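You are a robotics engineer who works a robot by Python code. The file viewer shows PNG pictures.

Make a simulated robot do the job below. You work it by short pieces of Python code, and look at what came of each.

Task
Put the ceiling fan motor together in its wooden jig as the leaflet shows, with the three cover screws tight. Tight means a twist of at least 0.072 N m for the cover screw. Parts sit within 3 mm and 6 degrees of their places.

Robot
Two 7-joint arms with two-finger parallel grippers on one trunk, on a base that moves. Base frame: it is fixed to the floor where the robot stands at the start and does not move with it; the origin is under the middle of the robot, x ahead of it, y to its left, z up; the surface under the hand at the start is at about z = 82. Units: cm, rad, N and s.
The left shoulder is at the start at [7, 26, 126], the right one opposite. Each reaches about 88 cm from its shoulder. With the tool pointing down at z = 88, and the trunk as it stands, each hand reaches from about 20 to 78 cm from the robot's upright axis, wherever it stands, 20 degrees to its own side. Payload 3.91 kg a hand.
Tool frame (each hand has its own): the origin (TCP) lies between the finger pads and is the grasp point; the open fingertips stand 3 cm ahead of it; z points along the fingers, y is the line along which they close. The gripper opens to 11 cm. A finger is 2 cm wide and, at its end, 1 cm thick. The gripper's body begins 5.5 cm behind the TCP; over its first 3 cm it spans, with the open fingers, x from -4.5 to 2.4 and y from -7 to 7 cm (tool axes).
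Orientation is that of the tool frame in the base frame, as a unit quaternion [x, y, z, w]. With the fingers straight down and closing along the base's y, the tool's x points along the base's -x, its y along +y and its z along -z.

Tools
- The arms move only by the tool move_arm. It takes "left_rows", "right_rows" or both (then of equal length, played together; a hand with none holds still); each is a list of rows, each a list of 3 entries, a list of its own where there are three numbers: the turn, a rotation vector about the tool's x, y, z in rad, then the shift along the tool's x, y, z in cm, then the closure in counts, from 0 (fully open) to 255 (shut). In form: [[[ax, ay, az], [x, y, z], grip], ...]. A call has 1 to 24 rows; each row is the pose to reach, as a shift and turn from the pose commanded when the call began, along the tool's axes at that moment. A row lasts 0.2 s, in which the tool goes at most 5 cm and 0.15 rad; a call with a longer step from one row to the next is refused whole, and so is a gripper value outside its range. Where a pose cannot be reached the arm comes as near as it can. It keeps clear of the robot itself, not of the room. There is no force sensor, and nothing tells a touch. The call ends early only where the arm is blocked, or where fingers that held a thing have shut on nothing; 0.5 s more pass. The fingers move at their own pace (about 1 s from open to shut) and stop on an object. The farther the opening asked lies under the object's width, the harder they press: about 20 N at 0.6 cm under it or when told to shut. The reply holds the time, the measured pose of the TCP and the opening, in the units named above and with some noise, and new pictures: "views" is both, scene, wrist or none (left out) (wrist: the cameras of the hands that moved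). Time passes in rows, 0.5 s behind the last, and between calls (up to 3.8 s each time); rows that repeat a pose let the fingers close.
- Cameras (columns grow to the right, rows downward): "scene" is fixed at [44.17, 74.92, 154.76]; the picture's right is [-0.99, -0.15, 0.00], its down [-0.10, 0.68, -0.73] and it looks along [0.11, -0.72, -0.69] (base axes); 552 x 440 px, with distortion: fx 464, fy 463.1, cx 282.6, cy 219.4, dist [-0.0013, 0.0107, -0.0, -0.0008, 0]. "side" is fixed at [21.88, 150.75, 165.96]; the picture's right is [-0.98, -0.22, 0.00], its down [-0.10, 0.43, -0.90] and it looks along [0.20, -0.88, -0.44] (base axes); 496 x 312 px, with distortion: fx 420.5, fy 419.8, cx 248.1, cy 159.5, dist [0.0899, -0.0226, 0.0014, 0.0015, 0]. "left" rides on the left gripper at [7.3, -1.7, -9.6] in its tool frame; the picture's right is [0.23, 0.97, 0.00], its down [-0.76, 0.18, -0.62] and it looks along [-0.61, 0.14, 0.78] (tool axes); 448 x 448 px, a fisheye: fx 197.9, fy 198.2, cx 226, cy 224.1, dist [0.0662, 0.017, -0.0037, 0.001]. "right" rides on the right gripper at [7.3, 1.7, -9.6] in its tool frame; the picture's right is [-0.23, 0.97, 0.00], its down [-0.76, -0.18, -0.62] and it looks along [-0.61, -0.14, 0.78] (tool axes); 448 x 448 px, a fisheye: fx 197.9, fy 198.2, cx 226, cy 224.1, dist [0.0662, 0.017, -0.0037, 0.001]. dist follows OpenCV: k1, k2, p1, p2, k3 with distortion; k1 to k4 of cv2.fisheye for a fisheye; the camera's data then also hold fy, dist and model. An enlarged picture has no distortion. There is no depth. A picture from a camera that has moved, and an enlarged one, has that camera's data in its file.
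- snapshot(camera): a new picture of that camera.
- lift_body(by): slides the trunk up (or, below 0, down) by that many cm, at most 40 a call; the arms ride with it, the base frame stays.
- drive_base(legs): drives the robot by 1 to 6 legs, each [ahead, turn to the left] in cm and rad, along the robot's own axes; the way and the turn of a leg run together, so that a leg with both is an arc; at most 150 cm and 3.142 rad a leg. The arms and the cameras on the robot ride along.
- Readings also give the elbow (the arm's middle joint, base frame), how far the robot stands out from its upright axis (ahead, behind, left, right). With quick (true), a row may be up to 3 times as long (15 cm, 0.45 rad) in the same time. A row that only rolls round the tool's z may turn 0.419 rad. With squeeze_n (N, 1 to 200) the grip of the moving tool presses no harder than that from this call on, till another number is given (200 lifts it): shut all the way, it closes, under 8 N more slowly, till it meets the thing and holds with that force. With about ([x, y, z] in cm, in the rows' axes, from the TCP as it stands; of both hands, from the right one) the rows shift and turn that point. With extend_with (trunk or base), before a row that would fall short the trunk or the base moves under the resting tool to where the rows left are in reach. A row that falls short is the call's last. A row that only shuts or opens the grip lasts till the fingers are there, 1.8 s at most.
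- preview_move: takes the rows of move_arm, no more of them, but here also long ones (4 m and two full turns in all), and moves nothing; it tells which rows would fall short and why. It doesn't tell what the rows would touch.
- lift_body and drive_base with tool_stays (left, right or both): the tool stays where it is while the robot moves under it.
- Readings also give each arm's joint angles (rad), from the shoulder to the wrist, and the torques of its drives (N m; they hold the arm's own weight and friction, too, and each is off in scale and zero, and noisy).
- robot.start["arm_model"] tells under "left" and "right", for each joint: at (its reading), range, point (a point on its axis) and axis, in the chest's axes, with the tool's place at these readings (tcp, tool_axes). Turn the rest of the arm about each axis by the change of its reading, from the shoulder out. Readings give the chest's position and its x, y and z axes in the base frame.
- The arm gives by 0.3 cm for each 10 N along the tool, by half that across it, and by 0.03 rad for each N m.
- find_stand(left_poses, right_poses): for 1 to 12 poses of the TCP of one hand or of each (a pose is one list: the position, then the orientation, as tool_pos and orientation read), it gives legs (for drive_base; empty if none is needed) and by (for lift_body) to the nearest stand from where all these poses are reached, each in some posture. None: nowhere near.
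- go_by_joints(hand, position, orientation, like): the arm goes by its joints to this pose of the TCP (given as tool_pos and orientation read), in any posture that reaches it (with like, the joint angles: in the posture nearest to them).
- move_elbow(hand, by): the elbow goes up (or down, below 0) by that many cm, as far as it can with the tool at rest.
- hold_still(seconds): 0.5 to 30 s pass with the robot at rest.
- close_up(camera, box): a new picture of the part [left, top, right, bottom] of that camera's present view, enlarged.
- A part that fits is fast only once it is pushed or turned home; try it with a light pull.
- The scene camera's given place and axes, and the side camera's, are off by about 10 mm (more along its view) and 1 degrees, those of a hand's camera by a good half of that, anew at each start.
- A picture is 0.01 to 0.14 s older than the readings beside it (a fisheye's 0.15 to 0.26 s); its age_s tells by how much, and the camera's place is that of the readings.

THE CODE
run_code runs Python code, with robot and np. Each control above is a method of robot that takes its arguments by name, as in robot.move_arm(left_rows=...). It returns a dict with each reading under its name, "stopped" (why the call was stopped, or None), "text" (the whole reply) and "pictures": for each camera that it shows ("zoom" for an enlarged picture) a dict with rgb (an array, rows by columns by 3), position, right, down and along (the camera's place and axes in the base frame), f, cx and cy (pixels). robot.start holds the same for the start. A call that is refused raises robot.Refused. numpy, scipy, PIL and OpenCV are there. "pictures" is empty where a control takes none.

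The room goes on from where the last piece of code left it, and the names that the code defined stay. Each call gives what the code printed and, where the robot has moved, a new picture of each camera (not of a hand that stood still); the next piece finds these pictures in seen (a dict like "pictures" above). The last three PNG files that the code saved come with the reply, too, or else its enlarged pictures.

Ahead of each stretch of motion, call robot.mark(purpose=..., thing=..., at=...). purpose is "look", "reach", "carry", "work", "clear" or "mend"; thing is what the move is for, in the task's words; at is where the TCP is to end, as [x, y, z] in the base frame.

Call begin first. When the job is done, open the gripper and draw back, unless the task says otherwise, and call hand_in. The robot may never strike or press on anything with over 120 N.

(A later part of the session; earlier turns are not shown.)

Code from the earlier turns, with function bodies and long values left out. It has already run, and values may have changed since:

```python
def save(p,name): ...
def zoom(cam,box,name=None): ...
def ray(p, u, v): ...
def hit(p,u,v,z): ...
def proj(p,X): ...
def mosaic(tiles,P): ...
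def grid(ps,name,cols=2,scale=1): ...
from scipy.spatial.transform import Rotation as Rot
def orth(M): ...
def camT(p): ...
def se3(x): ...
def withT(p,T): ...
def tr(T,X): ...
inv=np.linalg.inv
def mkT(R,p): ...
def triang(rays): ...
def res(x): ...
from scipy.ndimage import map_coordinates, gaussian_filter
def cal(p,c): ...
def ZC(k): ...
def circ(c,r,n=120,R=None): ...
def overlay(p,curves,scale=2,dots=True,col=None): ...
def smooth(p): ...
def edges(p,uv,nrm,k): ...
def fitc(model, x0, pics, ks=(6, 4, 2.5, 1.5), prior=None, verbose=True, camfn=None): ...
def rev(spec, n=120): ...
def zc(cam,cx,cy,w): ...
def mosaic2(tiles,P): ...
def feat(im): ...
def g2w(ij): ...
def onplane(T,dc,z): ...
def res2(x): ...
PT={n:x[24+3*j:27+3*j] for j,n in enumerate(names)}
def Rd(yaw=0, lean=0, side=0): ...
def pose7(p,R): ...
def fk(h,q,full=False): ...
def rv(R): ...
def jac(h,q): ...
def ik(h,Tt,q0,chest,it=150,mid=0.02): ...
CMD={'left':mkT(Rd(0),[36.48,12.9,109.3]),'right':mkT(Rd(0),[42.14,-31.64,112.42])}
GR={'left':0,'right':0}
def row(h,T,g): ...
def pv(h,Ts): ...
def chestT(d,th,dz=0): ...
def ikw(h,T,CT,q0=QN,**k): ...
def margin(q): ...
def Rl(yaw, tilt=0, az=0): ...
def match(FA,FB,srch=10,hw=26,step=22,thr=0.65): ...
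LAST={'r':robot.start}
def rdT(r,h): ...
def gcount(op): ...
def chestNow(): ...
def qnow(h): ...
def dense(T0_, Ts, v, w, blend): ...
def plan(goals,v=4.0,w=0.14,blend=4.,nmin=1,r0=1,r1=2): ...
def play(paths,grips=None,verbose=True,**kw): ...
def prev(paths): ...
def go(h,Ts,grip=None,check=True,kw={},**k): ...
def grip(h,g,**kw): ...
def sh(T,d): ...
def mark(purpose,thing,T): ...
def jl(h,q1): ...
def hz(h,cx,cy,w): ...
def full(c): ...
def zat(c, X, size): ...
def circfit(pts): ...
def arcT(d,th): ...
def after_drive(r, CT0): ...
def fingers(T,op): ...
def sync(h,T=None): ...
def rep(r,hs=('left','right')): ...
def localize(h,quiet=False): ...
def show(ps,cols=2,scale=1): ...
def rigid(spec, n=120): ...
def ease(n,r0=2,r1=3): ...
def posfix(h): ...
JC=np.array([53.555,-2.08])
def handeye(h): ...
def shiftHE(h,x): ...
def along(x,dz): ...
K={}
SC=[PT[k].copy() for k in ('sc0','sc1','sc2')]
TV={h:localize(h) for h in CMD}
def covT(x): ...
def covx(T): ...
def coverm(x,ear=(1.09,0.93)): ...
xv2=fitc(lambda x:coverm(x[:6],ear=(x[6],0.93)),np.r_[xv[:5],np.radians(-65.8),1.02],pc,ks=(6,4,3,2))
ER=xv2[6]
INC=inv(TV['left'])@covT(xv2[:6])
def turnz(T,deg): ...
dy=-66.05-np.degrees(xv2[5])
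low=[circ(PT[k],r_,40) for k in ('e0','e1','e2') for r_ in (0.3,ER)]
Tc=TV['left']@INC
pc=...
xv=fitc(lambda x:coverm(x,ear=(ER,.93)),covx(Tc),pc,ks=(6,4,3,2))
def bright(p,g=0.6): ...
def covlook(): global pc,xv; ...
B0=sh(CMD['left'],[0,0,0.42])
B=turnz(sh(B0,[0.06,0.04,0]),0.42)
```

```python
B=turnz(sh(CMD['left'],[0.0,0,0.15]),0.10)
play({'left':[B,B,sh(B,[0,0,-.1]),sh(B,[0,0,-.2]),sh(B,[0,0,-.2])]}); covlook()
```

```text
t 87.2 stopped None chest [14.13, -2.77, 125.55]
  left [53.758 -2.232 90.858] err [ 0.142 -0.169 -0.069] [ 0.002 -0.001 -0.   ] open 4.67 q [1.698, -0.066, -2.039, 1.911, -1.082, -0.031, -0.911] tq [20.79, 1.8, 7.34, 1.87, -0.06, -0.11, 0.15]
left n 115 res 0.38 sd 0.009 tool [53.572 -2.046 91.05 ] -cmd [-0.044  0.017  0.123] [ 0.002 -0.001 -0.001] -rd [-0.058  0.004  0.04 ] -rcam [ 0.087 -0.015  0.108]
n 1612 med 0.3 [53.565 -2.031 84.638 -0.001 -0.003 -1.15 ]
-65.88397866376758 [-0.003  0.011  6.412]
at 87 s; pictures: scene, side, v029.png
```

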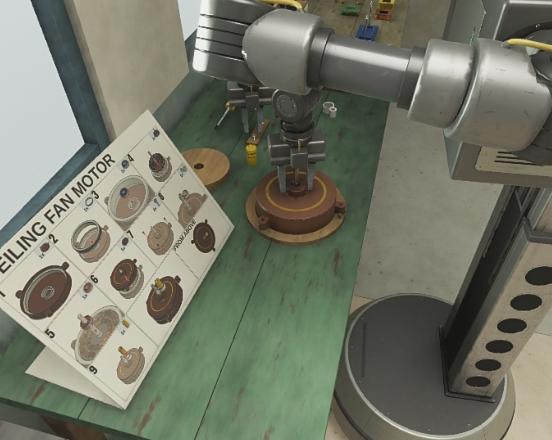

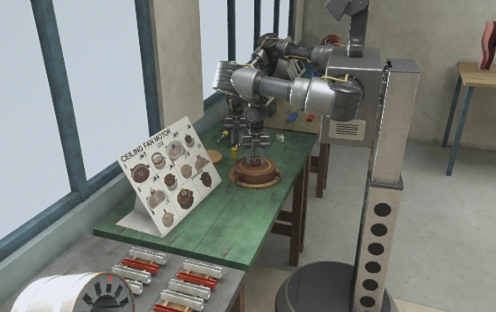

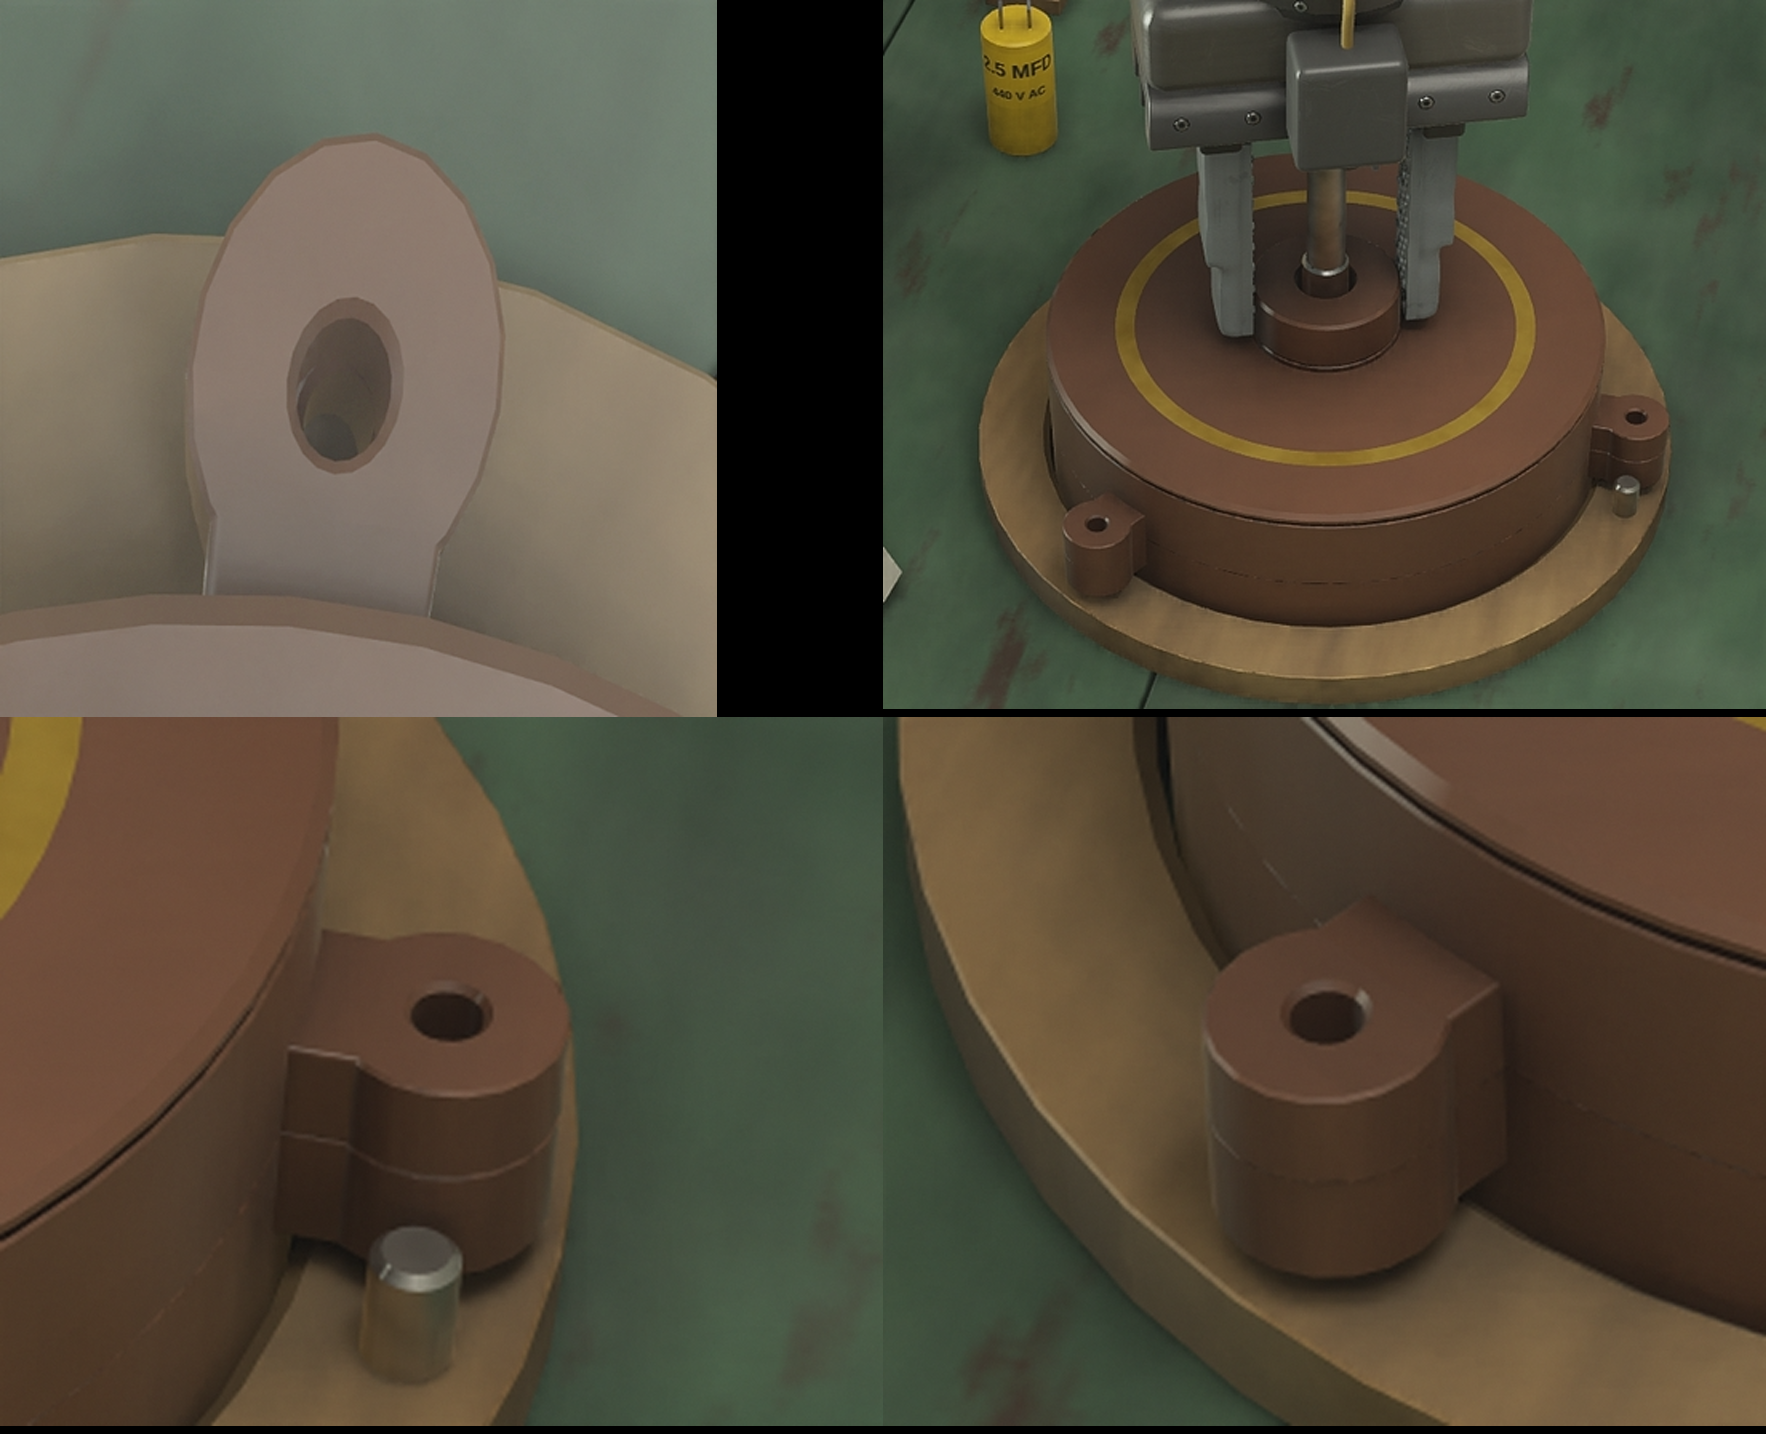

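```python
WL=mkT(Rd(180),[53,27,113])
mark('clear','top cover',WL)
grip('left',gcount(6.0),verbose=False)
go('left',[sh(CMD['left'],[0,2,7]),WL],v=4.2,blend=3)
pc=[zat('scene',[*JC,86],28),zat('side',[*JC,86],30),zat('scene',PT['e0']+[0,0,.3],6),zat('scene',PT['e2']+[0,0,.3],6)]
xv3=fitc(lambda x:coverm(x,ear=(ER,.93)),xv,pc,ks=(4,3,2),prior=lambda x:[(x[2]-84.62)*2000]); print(np.degrees(xv3[5]))
msc=rev([(2,3,0),(4,3,0)],n=50)
out=[]
for i in range(3):
    ps=[zat('right',SC[i]-[0,0,.4],2.4),zat('scene',SC[i]-[0,0,.4],3),ZC('s_screws'),ZC('r_screws')]
    K['scr%d'%i]=ps
    cv=[circ(SC[i],0.35,30),circ(SC[i]-[0,0,.12],0.45,30),circ(SC[i]-[0,0,.5],0.45,30),circ([*SC[i][:2],82.43],0.25,30)]
    out+=[overlay(q,cv,scale=1.3) for q in ps[:2]]
show(out[::2]+out[1::2],cols=3)
K['drv3']=zat('right',[79.5,-31.5,82.3],4); K['drv4']=zat('scene',[77.7,-46,83.4],12)
show([bright(K[k],.7) for k in ('drv1','drv2','drv3','drv4')],scale=1.7)
```

```text
t 91.1 stopped None chest [14.25, -2.6, 125.83]
  left [ 53.048  26.828 112.898] err [ 0.048 -0.172 -0.102] [-0.004 -0.002  0.004] open 6.05 q [2.337, 0.81, -2.054, 2.377, -1.265, 0.419, -0.054] tq [13.57, -4.92, 5.98, -0.81, -0.11, -0.06, 0.08]
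n 1052 med 0.28 [53.564 -2.055 84.62  -0.002  0.    -1.151]
-65.95057340600431
at 91 s; pictures: scene, left, side, v030.png, v031.png
```

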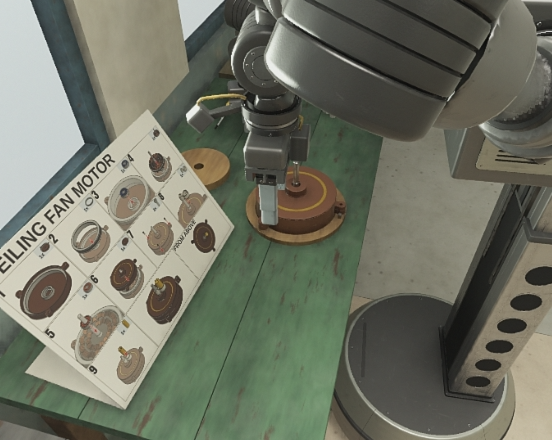

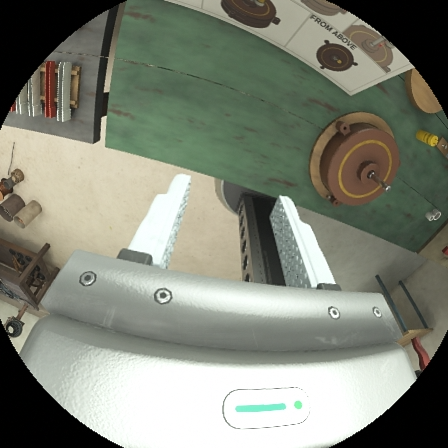

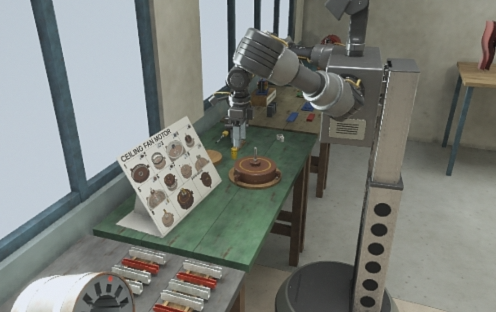

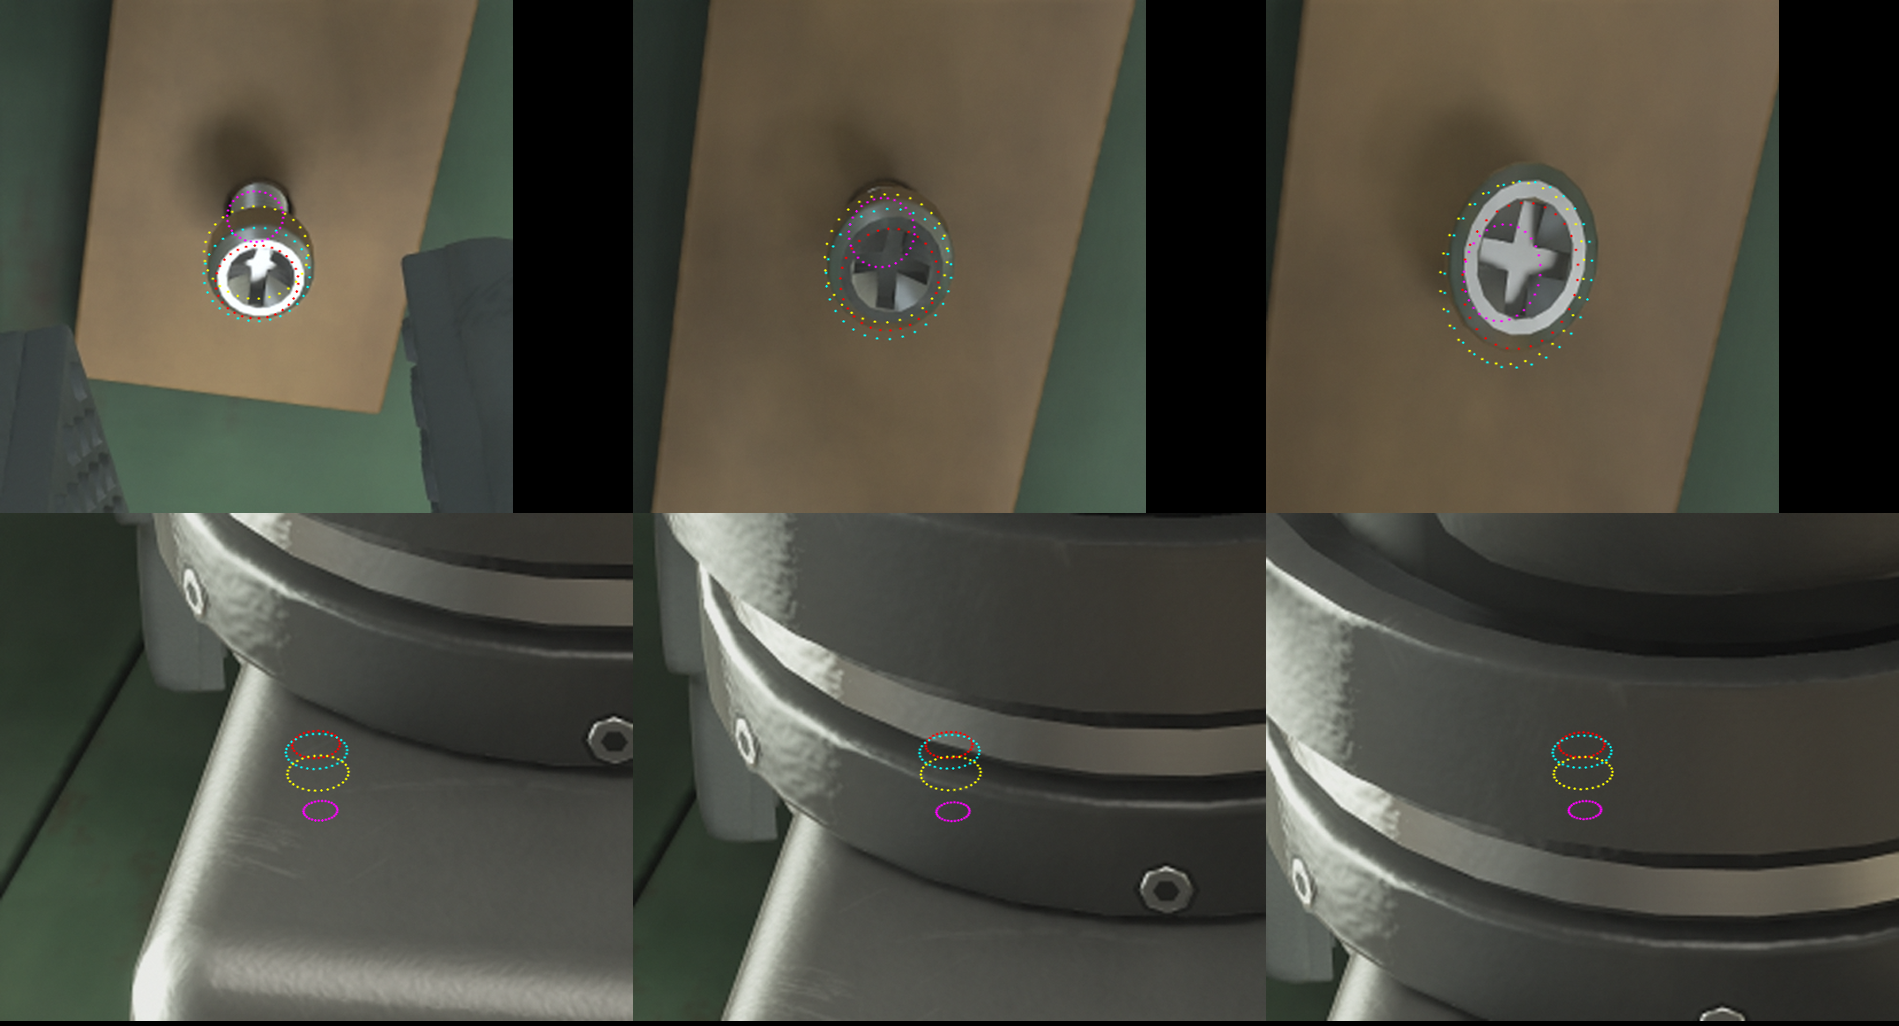

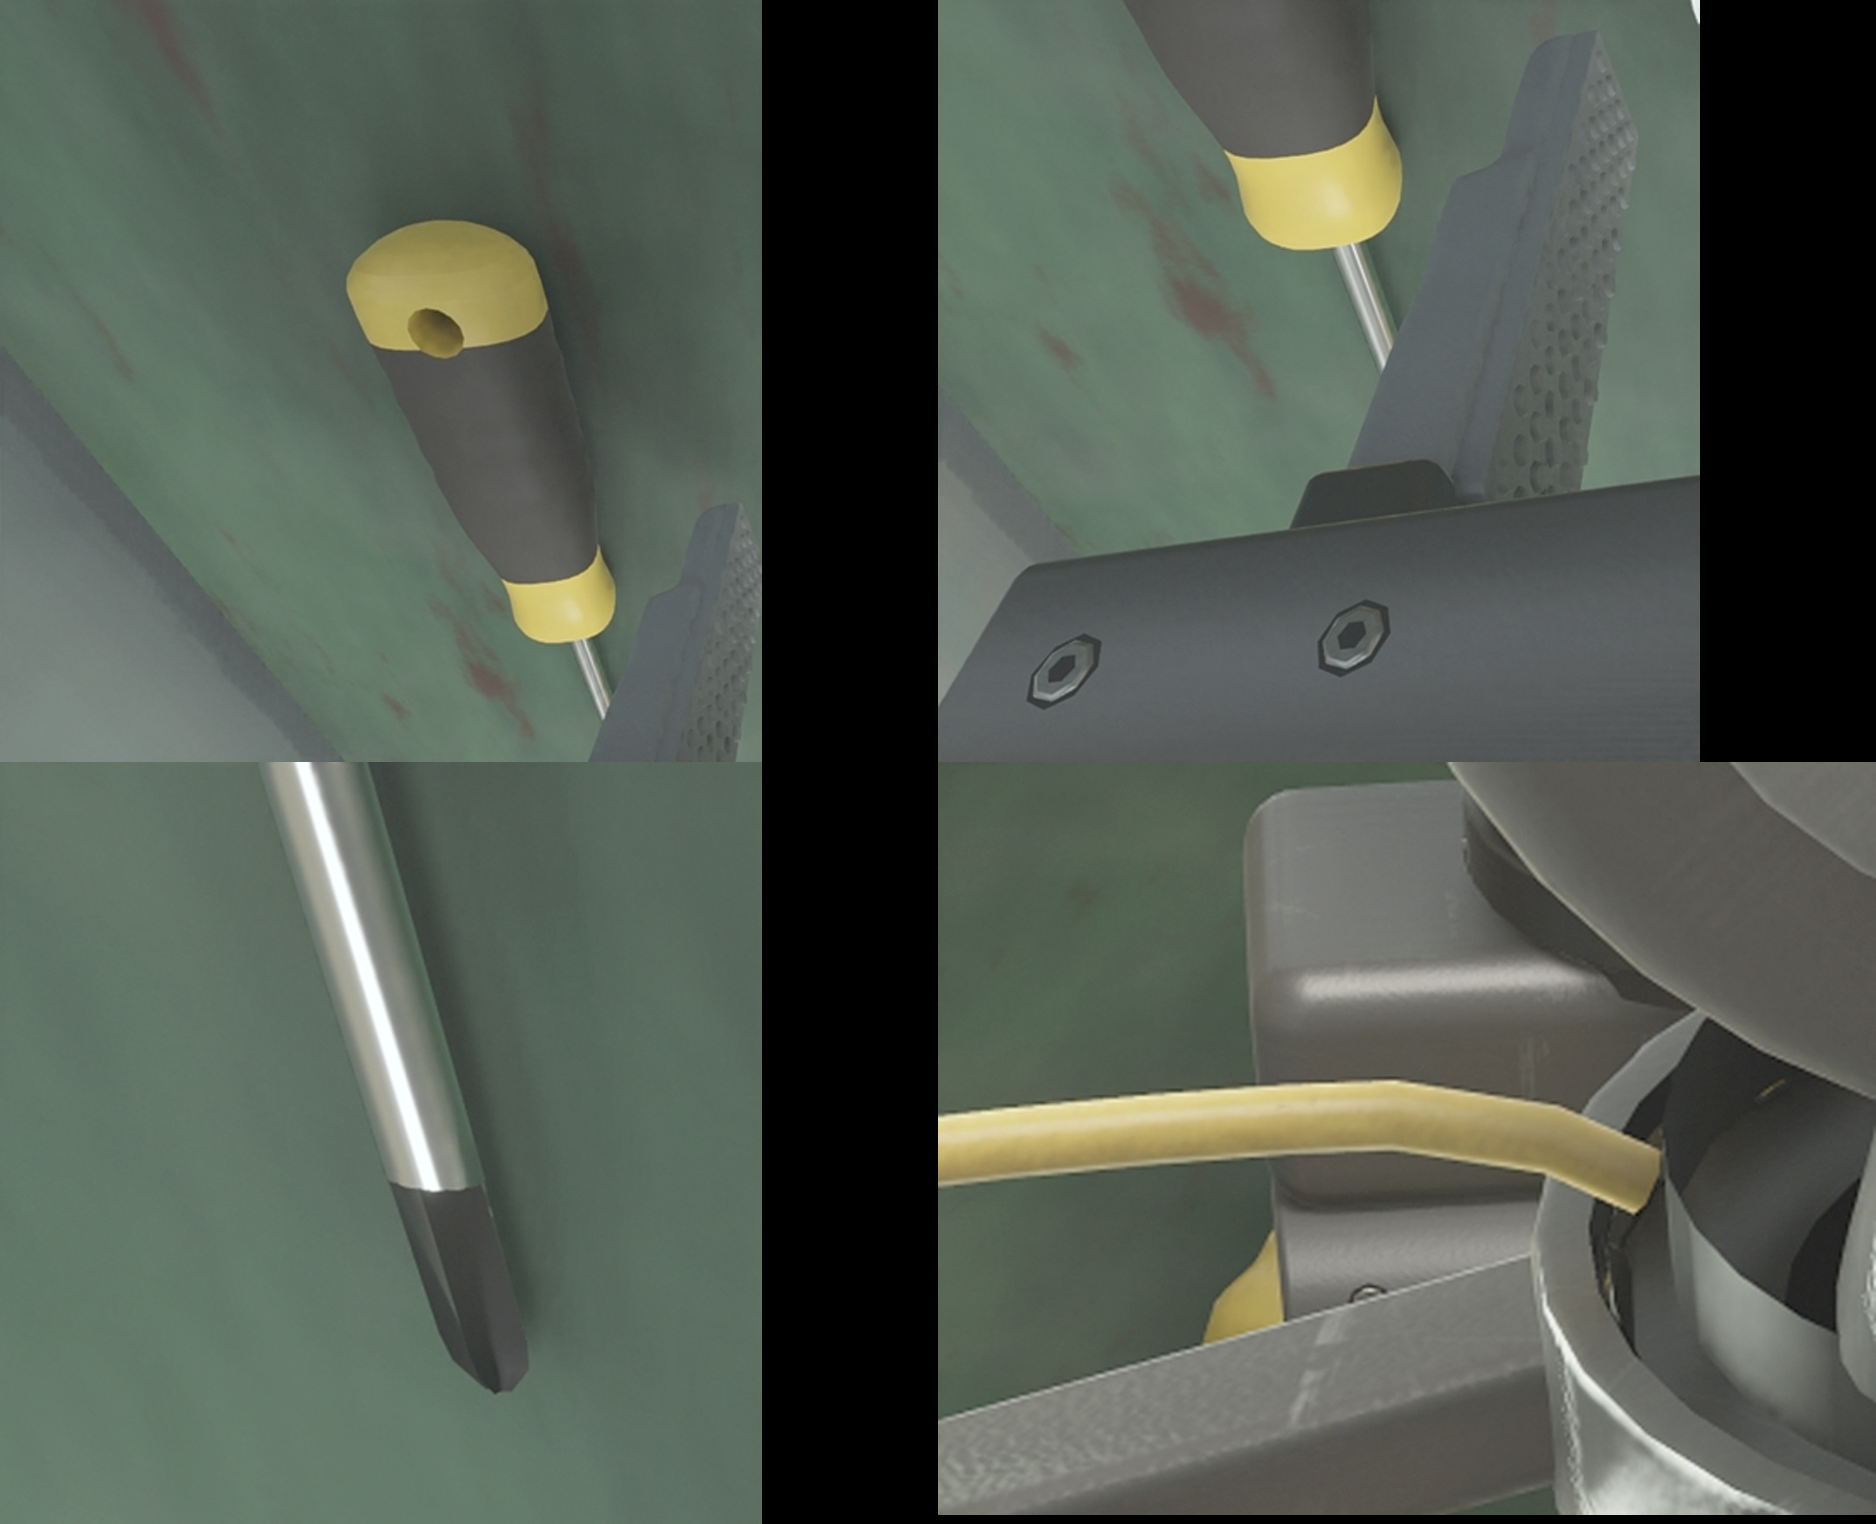

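```python
scm=lambda x:[(circ(x[:3],0.365,50),x[:3],0),(circ(x[:3],0.285,50),x[:3],0),(circ(x[:3]-[0,0,.48],0.45,50),x[:3],1)]
for i in range(3):
    ps=[K['scr%d'%i][0],ZC('s_screws')]
    x0=SC[i]+[[-.01,0,0],[0,-.05,0],[-.03,-.07,0]][i]
    SC[i]=fitc(scm,x0,ps,ks=(4,3,2))
def pick_screw(i,yaw):
    posfix('right'); G=mkT(Rd(yaw),[*SC[i][:2],86.36])
    P_=plan({'right':[G]},v=1.0,r1=1)['right']
    play({'right':P_+[G]},{'right':[GR['right']]*len(P_)+[255]})
    TV['right']=localize('right')
    p=zat('right',SC[i]-[0,0,.3],2.6); x=fitc(scm,SC[i],[p],ks=(8,5,3,2),prior=lambda x:[(x[2]-SC[i][2])*300])
    inh=tr(inv(TV['right']),x); print('in hand',inh)
    return inh,overlay(p,[c[0] for c in scm(x)],scale=1.6)
mark('reach','cover screw',[*SC[0][:2],86.36])
inh,o1=pick_screw(0,105)
assert 0.6<LAST['r']['right_opening']<1.0 and abs(inh[0])<0.15
xv=np.r_[53.563,-2.045,84.62,0,0,np.radians(-65.92)]
HO={k:tr(covT(xv),[9.98*np.cos(a),9.98*np.sin(a),0.98]) for k,a in (('e1',0),('e2',2*np.pi/3),('e0',4*np.pi/3))}; print(HO)
YW={'e1':114.1,'e2':234.1,'e0':354.1}
def carry_screw(k):
    H=mkT(Rd(YW[k]),HO[k]+[0,0,2.6]); H[:3,3]-=H[:3,:3]@inh
    mark('carry','cover screw',sh(H,[0,0,-1.9]))
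    return H
H=carry_screw('e1')
go('right',[sh(CMD['right'],[0,0,6.5]),sh(H,[0,0,2.5]),H],v=3,blend=2.5,r0=3,r1=3)
def look_hole(k):
    TV['right']=localize('right')
    p=zat('right',HO[k]+[0,0,1.0],4.6); hd=tr(TV['right'],inh)
    x=fitc(scm,hd,[p],ks=(5,3,2),prior=lambda x:[(x[2]-hd[2])*300])
    a=np.arctan2(*(HO[k][:2]-JC)[::-1]); aa=a+np.linspace(-1.9,1.9,50)
    em=lambda x:[(np.r_[x,HO[k][2]-.05]+1.02*np.stack([np.cos(aa),np.sin(aa),0*aa],1),None,0),(circ(np.r_[x,HO[k][2]],0.375,40),None,0)]
    xh=fitc(em,HO[k][:2],[p],ks=(6,4,2))
    print('head',x,'in hand',tr(inv(TV['right']),x),'hole',xh,'diff',xh-x[:2])
    cv=[c[0] for c in scm(x)+em(xh)]+[circ(x-[0,0,1.7],0.25,24)]
    return x,xh,[overlay(p,cv,scale=1.8)]+[overlay(zat(c,HO[k]+[0,0,1.2],5),cv,scale=1.6) for c in ('scene','side')]
x,xh,ims=look_hole('e1'); show([o1]+ims)
```

```text
n 214 med 0.38 [ 68.024 -26.679  83.573]
n 198 med 0.57 [ 67.618 -30.708  83.702]
n 230 med 0.5 [ 67.205 -34.674  83.709]
t 92.7 stopped None chest [14.25, -2.57, 125.83]
  right [ 68.185 -26.665  86.397] err [0.161 0.014 0.037] [ 0.006 -0.005  0.002] open 0.81 q [1.637, 0.433, -2.208, 1.588, -0.953, 0.047, 0.885] tq [24.24, -0.85, 6.58, -1.17, -0.03, -0.06, 0.01]
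right n 203 res 0.53 sd 0.006 tool [ 68.07  -26.662  86.455] -cmd [0.046 0.017 0.095] [ 0.006 -0.004 -0.   ] -rd [-0.16   0.018  0.125] -rcam [ 0.063 -0.094  0.028]
n 58 med 0.61 [ 68.044 -26.627  83.573]
in hand [-0.026  0.033  2.882]
{'e1': array([ 57.635, -11.157,  85.6  ]), 'e2': array([59.418,  6.037, 85.6  ]), 'e0': array([43.636, -1.016, 85.6  ])}
t 95.8 stopped None chest [14.17, -2.65, 125.66]
  right [ 57.665 -11.205  91.047] err [-0.011 -0.038 -0.036] [ 0.006 -0.002 -0.005] open 0.8 q [1.696, 0.15, -2.072, 1.929, -1.072, -0.049, 1.314] tq [22.73, -0.28, 6.99, -0.18, 0.0, -0.07, 0.06]
right n 211 res 0.42 sd 0.005 tool [ 57.747 -11.231  91.294] -cmd [ 0.071 -0.064  0.212] [ 0.006  0.    -0.006] -rd [ 0.037 -0.011  0.314] -rcam [ 0.11  -0.194  0.09 ]
n 56 med 0.52 [ 57.7   -11.198  88.412]
n 77 med 0.8 [ 57.661 -11.129]
head [ 57.7   -11.198  88.412] in hand [-0.034  0.036  2.882] hole [ 57.661 -11.129] diff [-0.039  0.069]
at 96 s; pictures: scene, right, side, v032.png
```

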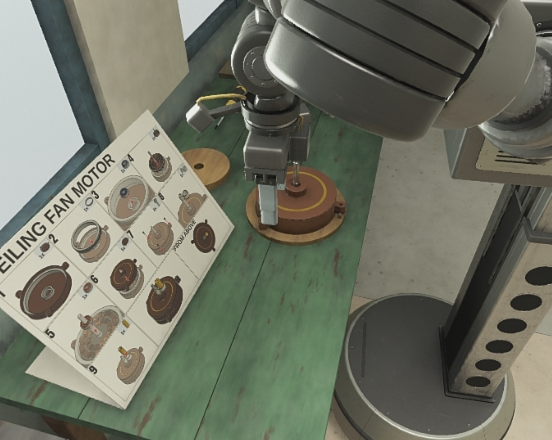

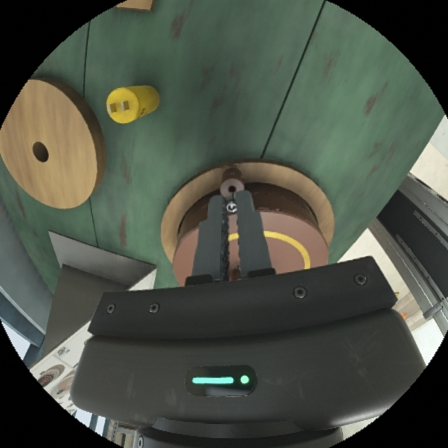

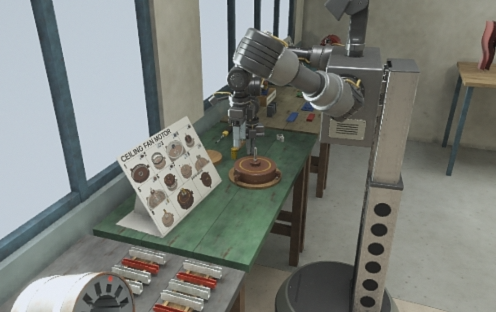

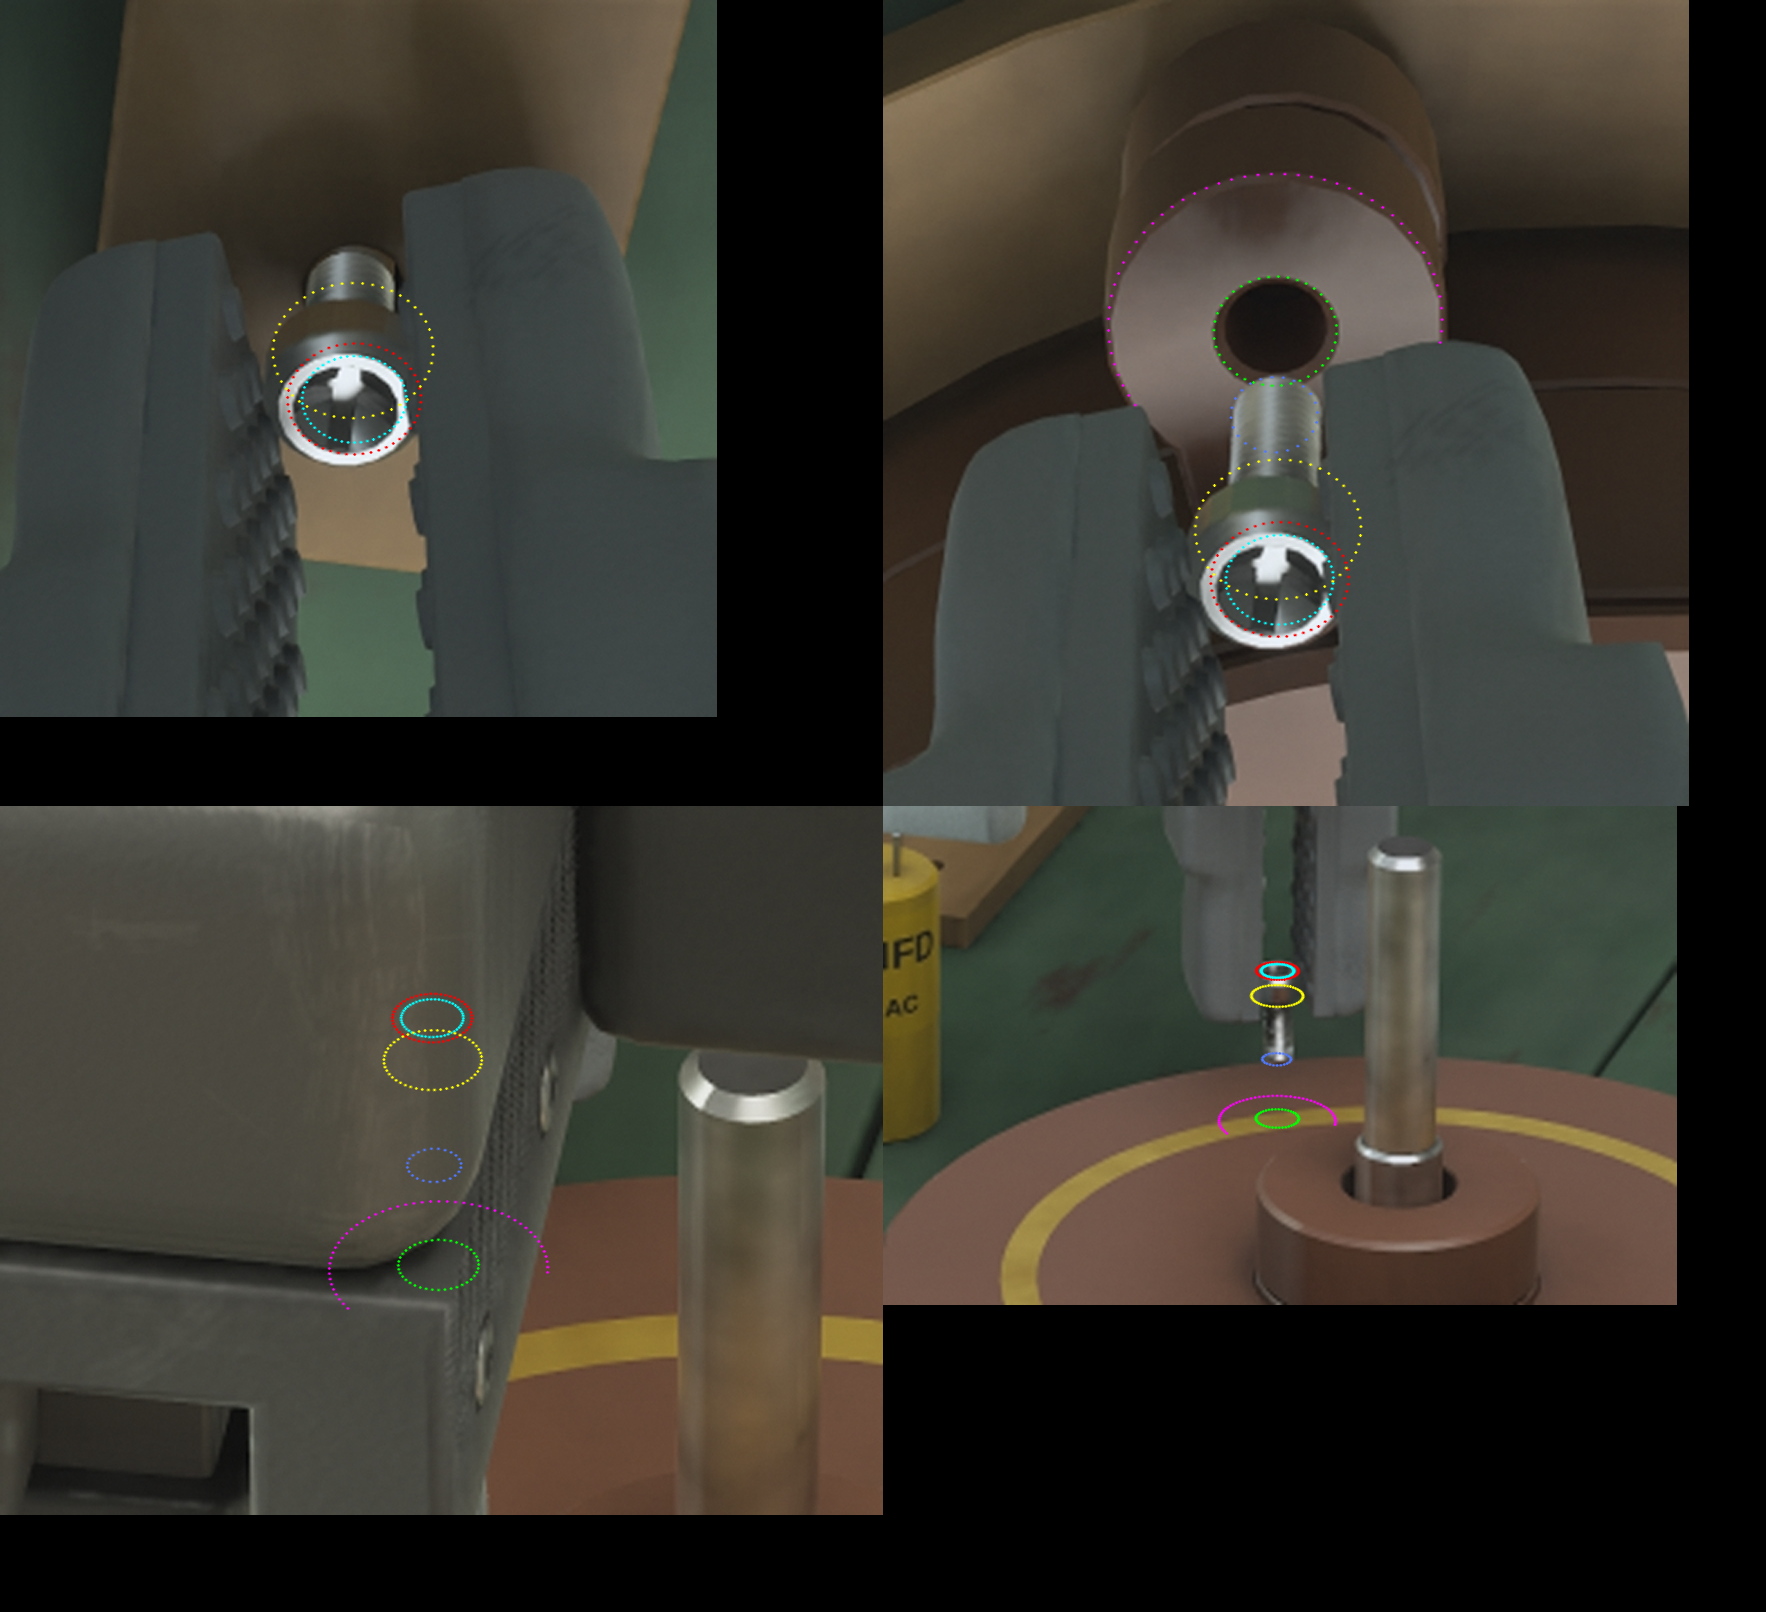

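```python
def score(model,x,pics):
    s=0
    for p in pics:
        im=smooth(p)
        for Pc,c,side in model(x):
            uv=proj(p,Pc); tg=np.gradient(uv,axis=0); tg/=np.linalg.norm(tg,axis=1)[:,None]+1e-12; n=np.stack([tg[:,1],-tg[:,0]],1)
            if side and not callable(side):
                w=(p['position']-c)[:2]; ok=((Pc-c)[:,:2]@w)*side>0; uv=uv[ok]; n=n[ok]
            v=[np.stack([map_coordinates(im[...,ch],[(uv+k*n)[:,1],(uv+k*n)[:,0]],order=1,mode='nearest') for ch in range(3)],-1) for k in (-1.2,1.2)]
            s+=np.sqrt(np.linalg.norm(v[1]-v[0],axis=1)).sum()
    return s
def brute(model,x0,pics,idx,rng,step):
    import itertools
    best=None
    for d in itertools.product(*[np.arange(-r,r+1e-9,s) for r,s in zip(rng,step)]):
        x=np.array(x0,float); x[list(idx)]+=d; s=score(model,x,pics)
        if best is None or s>best[0]: best=(s,x)
    return best[1]
def fithead(x0,pics,zfree=0,r=0.12):
    x=brute(scm,x0,pics,(0,1,2),(r,r,zfree),(.03,.03,.04))
    return fitc(scm,x,pics,ks=(2.5,2),prior=None if zfree else (lambda y:[(y[2]-x0[2])*300]),verbose=False)
SC[0]=fithead([68.03,-26.68,83.68],[K['scr0'][0],ZC('s_screws')],zfree=0.12); print(SC[0])
p=zat('right',HO['e1']+[0,0,2.0],3); hd=fithead(tr(TV['right'],[0,0,86.455-83.70]),[p]); inh=tr(inv(TV['right']),hd); print(hd,inh)
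def lower_screw(k,d):
    posfix('right'); B=sh(CMD['right'],[d[0],d[1],0]); dz=(86.42+inh[2]-0.15)-B[2,3]
    go('right',[sh(B,[0,0,-.5]),sh(B,[0,0,dz])],v=0.45,blend=.2,r0=0,r1=1)
    TV['right']=localize('right')
    p=zat('right',HO[k]+[0,0,.5],3); hd=fithead(tr(TV['right'],inh),[p]); print('head',hd,'in hand',tr(inv(TV['right']),hd))
    show([overlay(p,[c[0] for c in scm(hd)],scale=1.6)]+[overlay(zat(c,HO[k]+[0,0,.5],5),[],scale=1.4) for c in ('scene','side')],cols=3)
lower_screw('e1',[-0.055,0.055])
```

```text
[ 68.03  -26.75   83.698]
[ 57.757 -11.207  88.539] [-0.003 -0.013  2.755]
t 97.3 stopped None chest [14.14, -2.56, 125.2]
  right [ 57.706 -11.199  89.238] err [ 0.014 -0.023  0.213] [ 0.005 -0.003 -0.002] open 0.81 q [1.677, 0.136, -2.107, 1.908, -1.038, -0.068, 1.304] tq [19.91, -0.73, 6.23, -1.17, 0.43, -0.23, -0.02]
right n 193 res 0.46 sd 0.004 tool [ 57.611 -11.152  89.156] -cmd [-0.08   0.024  0.131] [ 0.004 -0.002 -0.006] -rd [-0.069 -0.002  0.196] -rcam [ 0.02  -0.086 -0.041]
head [ 57.628 -11.161  86.401] in hand [ 0.023 -0.001  2.755]
at 97 s; pictures: scene, right, side, v033.png
```

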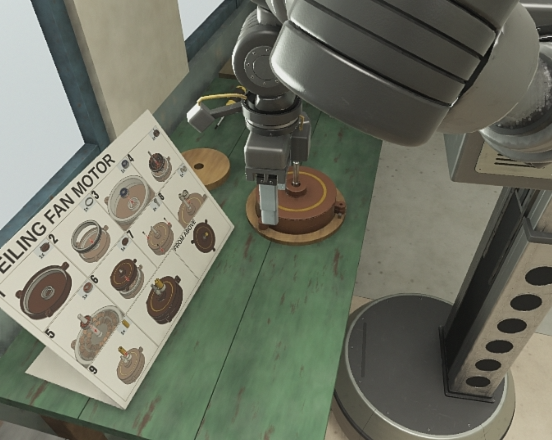

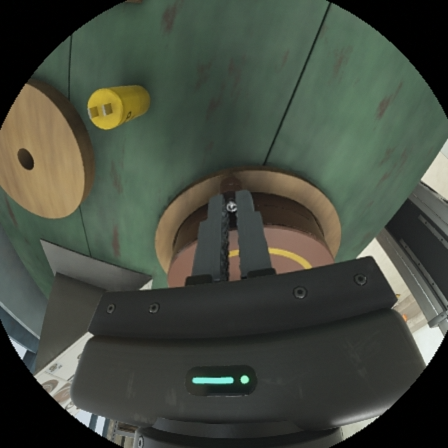

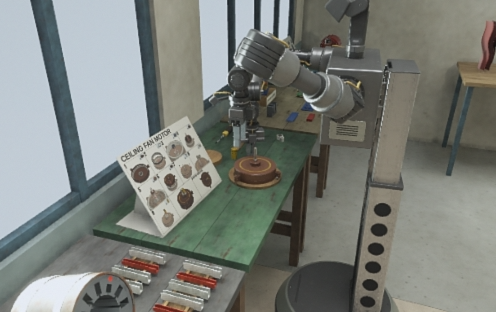

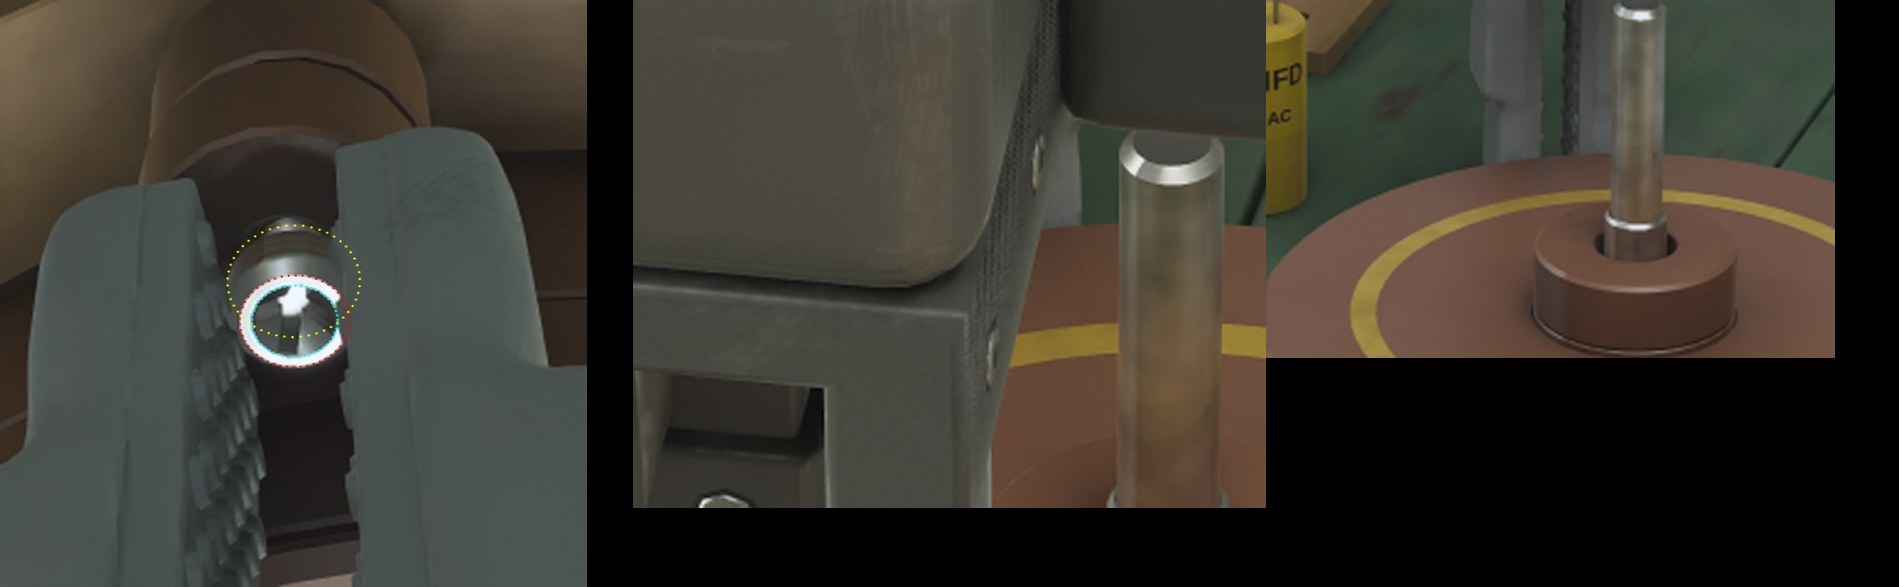

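```python
HD={}
def release_screw(k):
    B=sh(CMD['right'],[0,0,.1]); play({'right':[B]},{'right':[gcount(2.2)]},verbose=False)
    print('open',LAST['r']['right_opening'])
    if LAST['r']['right_opening']<1.5: grip('right',gcount(2.2))
    TV['right']=localize('right',quiet=True)
    p=zat('right',HO[k]+[0,0,.5],2.6); x=brute(scm,[*HO[k][:2],86.35],[p],(2,),(.3,),(.03,))
    x=fitc(scm,x,[p],ks=(4,2.5,2),prior=lambda y:list((y[:2]-HO[k][:2])*30)); HD[k]=x; K['in_'+k]=p
    return overlay(p,[c[0] for c in scm(x)],scale=1.6)
mark('clear','cover screw',sh(CMD['right'],[0,0,4]))
o0=release_screw('e1')
def to_screw(i,yaw,via=()):
    H=mkT(Rd(yaw),[*SC[i][:2],88.3]); mark('reach','cover screw',sh(H,[0,0,-1.95]))
    go('right',[sh(CMD['right'],[0,0,4.5])]+list(via)+[sh(H,[0,0,4]),H],v=4,w=0.145,blend=2.2,r0=2,r1=2)
    TV['right']=localize('right')
    p=zat('right',SC[i]-[0,0,.3],2.6); x=fithead([*SC[i][:2],83.70],[p]); print('screw',x,SC[i]); assert np.linalg.norm(x-SC[i])<0.1; SC[i]=x
def pick_screw(i,yaw):
    posfix('right'); G=mkT(Rd(yaw),[*SC[i][:2],86.42])
    P_=plan({'right':[G]},v=1.0,r1=1)['right']
    play({'right':P_+[G]},{'right':[GR['right']]*len(P_)+[255]})
    TV['right']=localize('right')
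    p=zat('right',SC[i]-[0,0,.3],2.6); x=fithead(SC[i],[p])
    inh=tr(inv(TV['right']),x); print('in hand',inh)
    assert 0.6<LAST['r']['right_opening']<1.0 and abs(inh[0])<0.15
    return inh,overlay(p,[c[0] for c in scm(x)],scale=1.6)
to_screw(1,165)
inh,o1=pick_screw(1,165)
H=carry_screw('e2')
go('right',[sh(CMD['right'],[0,0,7.5]),mkT(Rd(222),[63.5,-2,94.5]),sh(H,[0,0,3]),H],v=3.5,blend=2.5,r0=3,r1=3)
def look_hole(k):
    TV['right']=localize('right')
    p=zat('right',HO[k]+[0,0,1.2],4.6); x=fithead(tr(TV['right'],inh),[p],r=.06)
    a=np.arctan2(*(HO[k][:2]-JC)[::-1]); aa=a+np.linspace(-1.9,1.9,50)
    em=lambda x:[(np.r_[x,HO[k][2]]+0.995*np.stack([np.cos(aa),np.sin(aa),0*aa],1),None,0),(circ(np.r_[x,HO[k][2]],0.375,40),None,0)]
    xh=fitc(em,HO[k][:2],[p],ks=(6,4,2),verbose=False)
    print('head',x,'in hand',tr(inv(TV['right']),x),'hole',xh,HO[k],'diff',xh-x[:2])
    cv=[c[0] for c in scm(x)+em(xh)]+[circ(x-[0,0,1.82],0.25,24)]
    return x,xh,[overlay(p,cv,scale=1.8)]+[overlay(zat(c,HO[k]+[0,0,1.2],5),cv,scale=1.6) for c in ('scene','side')]
x,xh,ims=look_hole('e2'); show([o0,o1]+ims,cols=3)
```

```text
open 2.21
n 116 med 0.23 [ 57.627 -11.163  86.408]
t 101.1 stopped None chest [14.18, -2.59, 125.4]
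  right [ 67.516 -30.669  88.388] err [-0.102  0.039  0.088] [ 0.001 -0.006 -0.001] open 2.21 q [1.693, 0.532, -2.218, 1.651, -0.976, 0.056, -0.209] tq [23.63, -1.01, 7.04, -1.31, 0.06, -0.09, 0.08]
right n 261 res 0.52 sd 0.005 tool [ 67.524 -30.701  88.165] -cmd [-0.094  0.006 -0.135] [ 0.    -0.006 -0.001] -rd [ 0.034 -0.081  0.055] -rcam [ 0.069 -0.012  0.08 ]
screw [ 67.598 -30.65   83.7  ] [ 67.618 -30.708  83.702]
t 102.5 stopped None chest [14.14, -2.64, 125.05]
  right [ 67.692 -30.592  86.423] err [0.094 0.058 0.003] [ 0.001 -0.006 -0.001] open 0.83 q [1.632, 0.536, -2.166, 1.613, -1.0, 0.024, -0.243] tq [24.15, -0.9, 6.8, -0.68, -0.02, -0.02, 0.02]
right n 238 res 0.51 sd 0.005 tool [ 67.654 -30.551  86.39 ] -cmd [ 0.056  0.099 -0.03 ] [ 0.001 -0.006 -0.002] -rd [-0.106 -0.001  0.11 ] -rcam [-0.127 -0.042  0.055]
in hand [-0.048 -0.018  2.69 ]
t 106.4 stopped None chest [14.1, -2.63, 125.14]
  right [59.502  6.238 90.993] err [0.042 0.173 0.103] [ 0.     0.    -0.004] open 0.82 q [1.698, -0.307, -2.075, 1.417, -1.049, 0.199, -0.77] tq [21.84, 1.63, 6.45, -2.17, 0.04, -0.09, -0.01]
right n 265 res 0.43 sd 0.005 tool [59.556  6.129 90.963] -cmd [0.095 0.064 0.073] [ 0.    -0.001 -0.005] -rd [-0.014 -0.151  0.113] -rcam [ 0.095 -0.117  0.048]
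head [59.514  6.103 88.273] in hand [-0.047 -0.02   2.69 ] hole [59.377  6.069] [59.418  6.037 85.6  ] diff [-0.137 -0.035]
at 106 s; pictures: scene, right, side, v034.png
```

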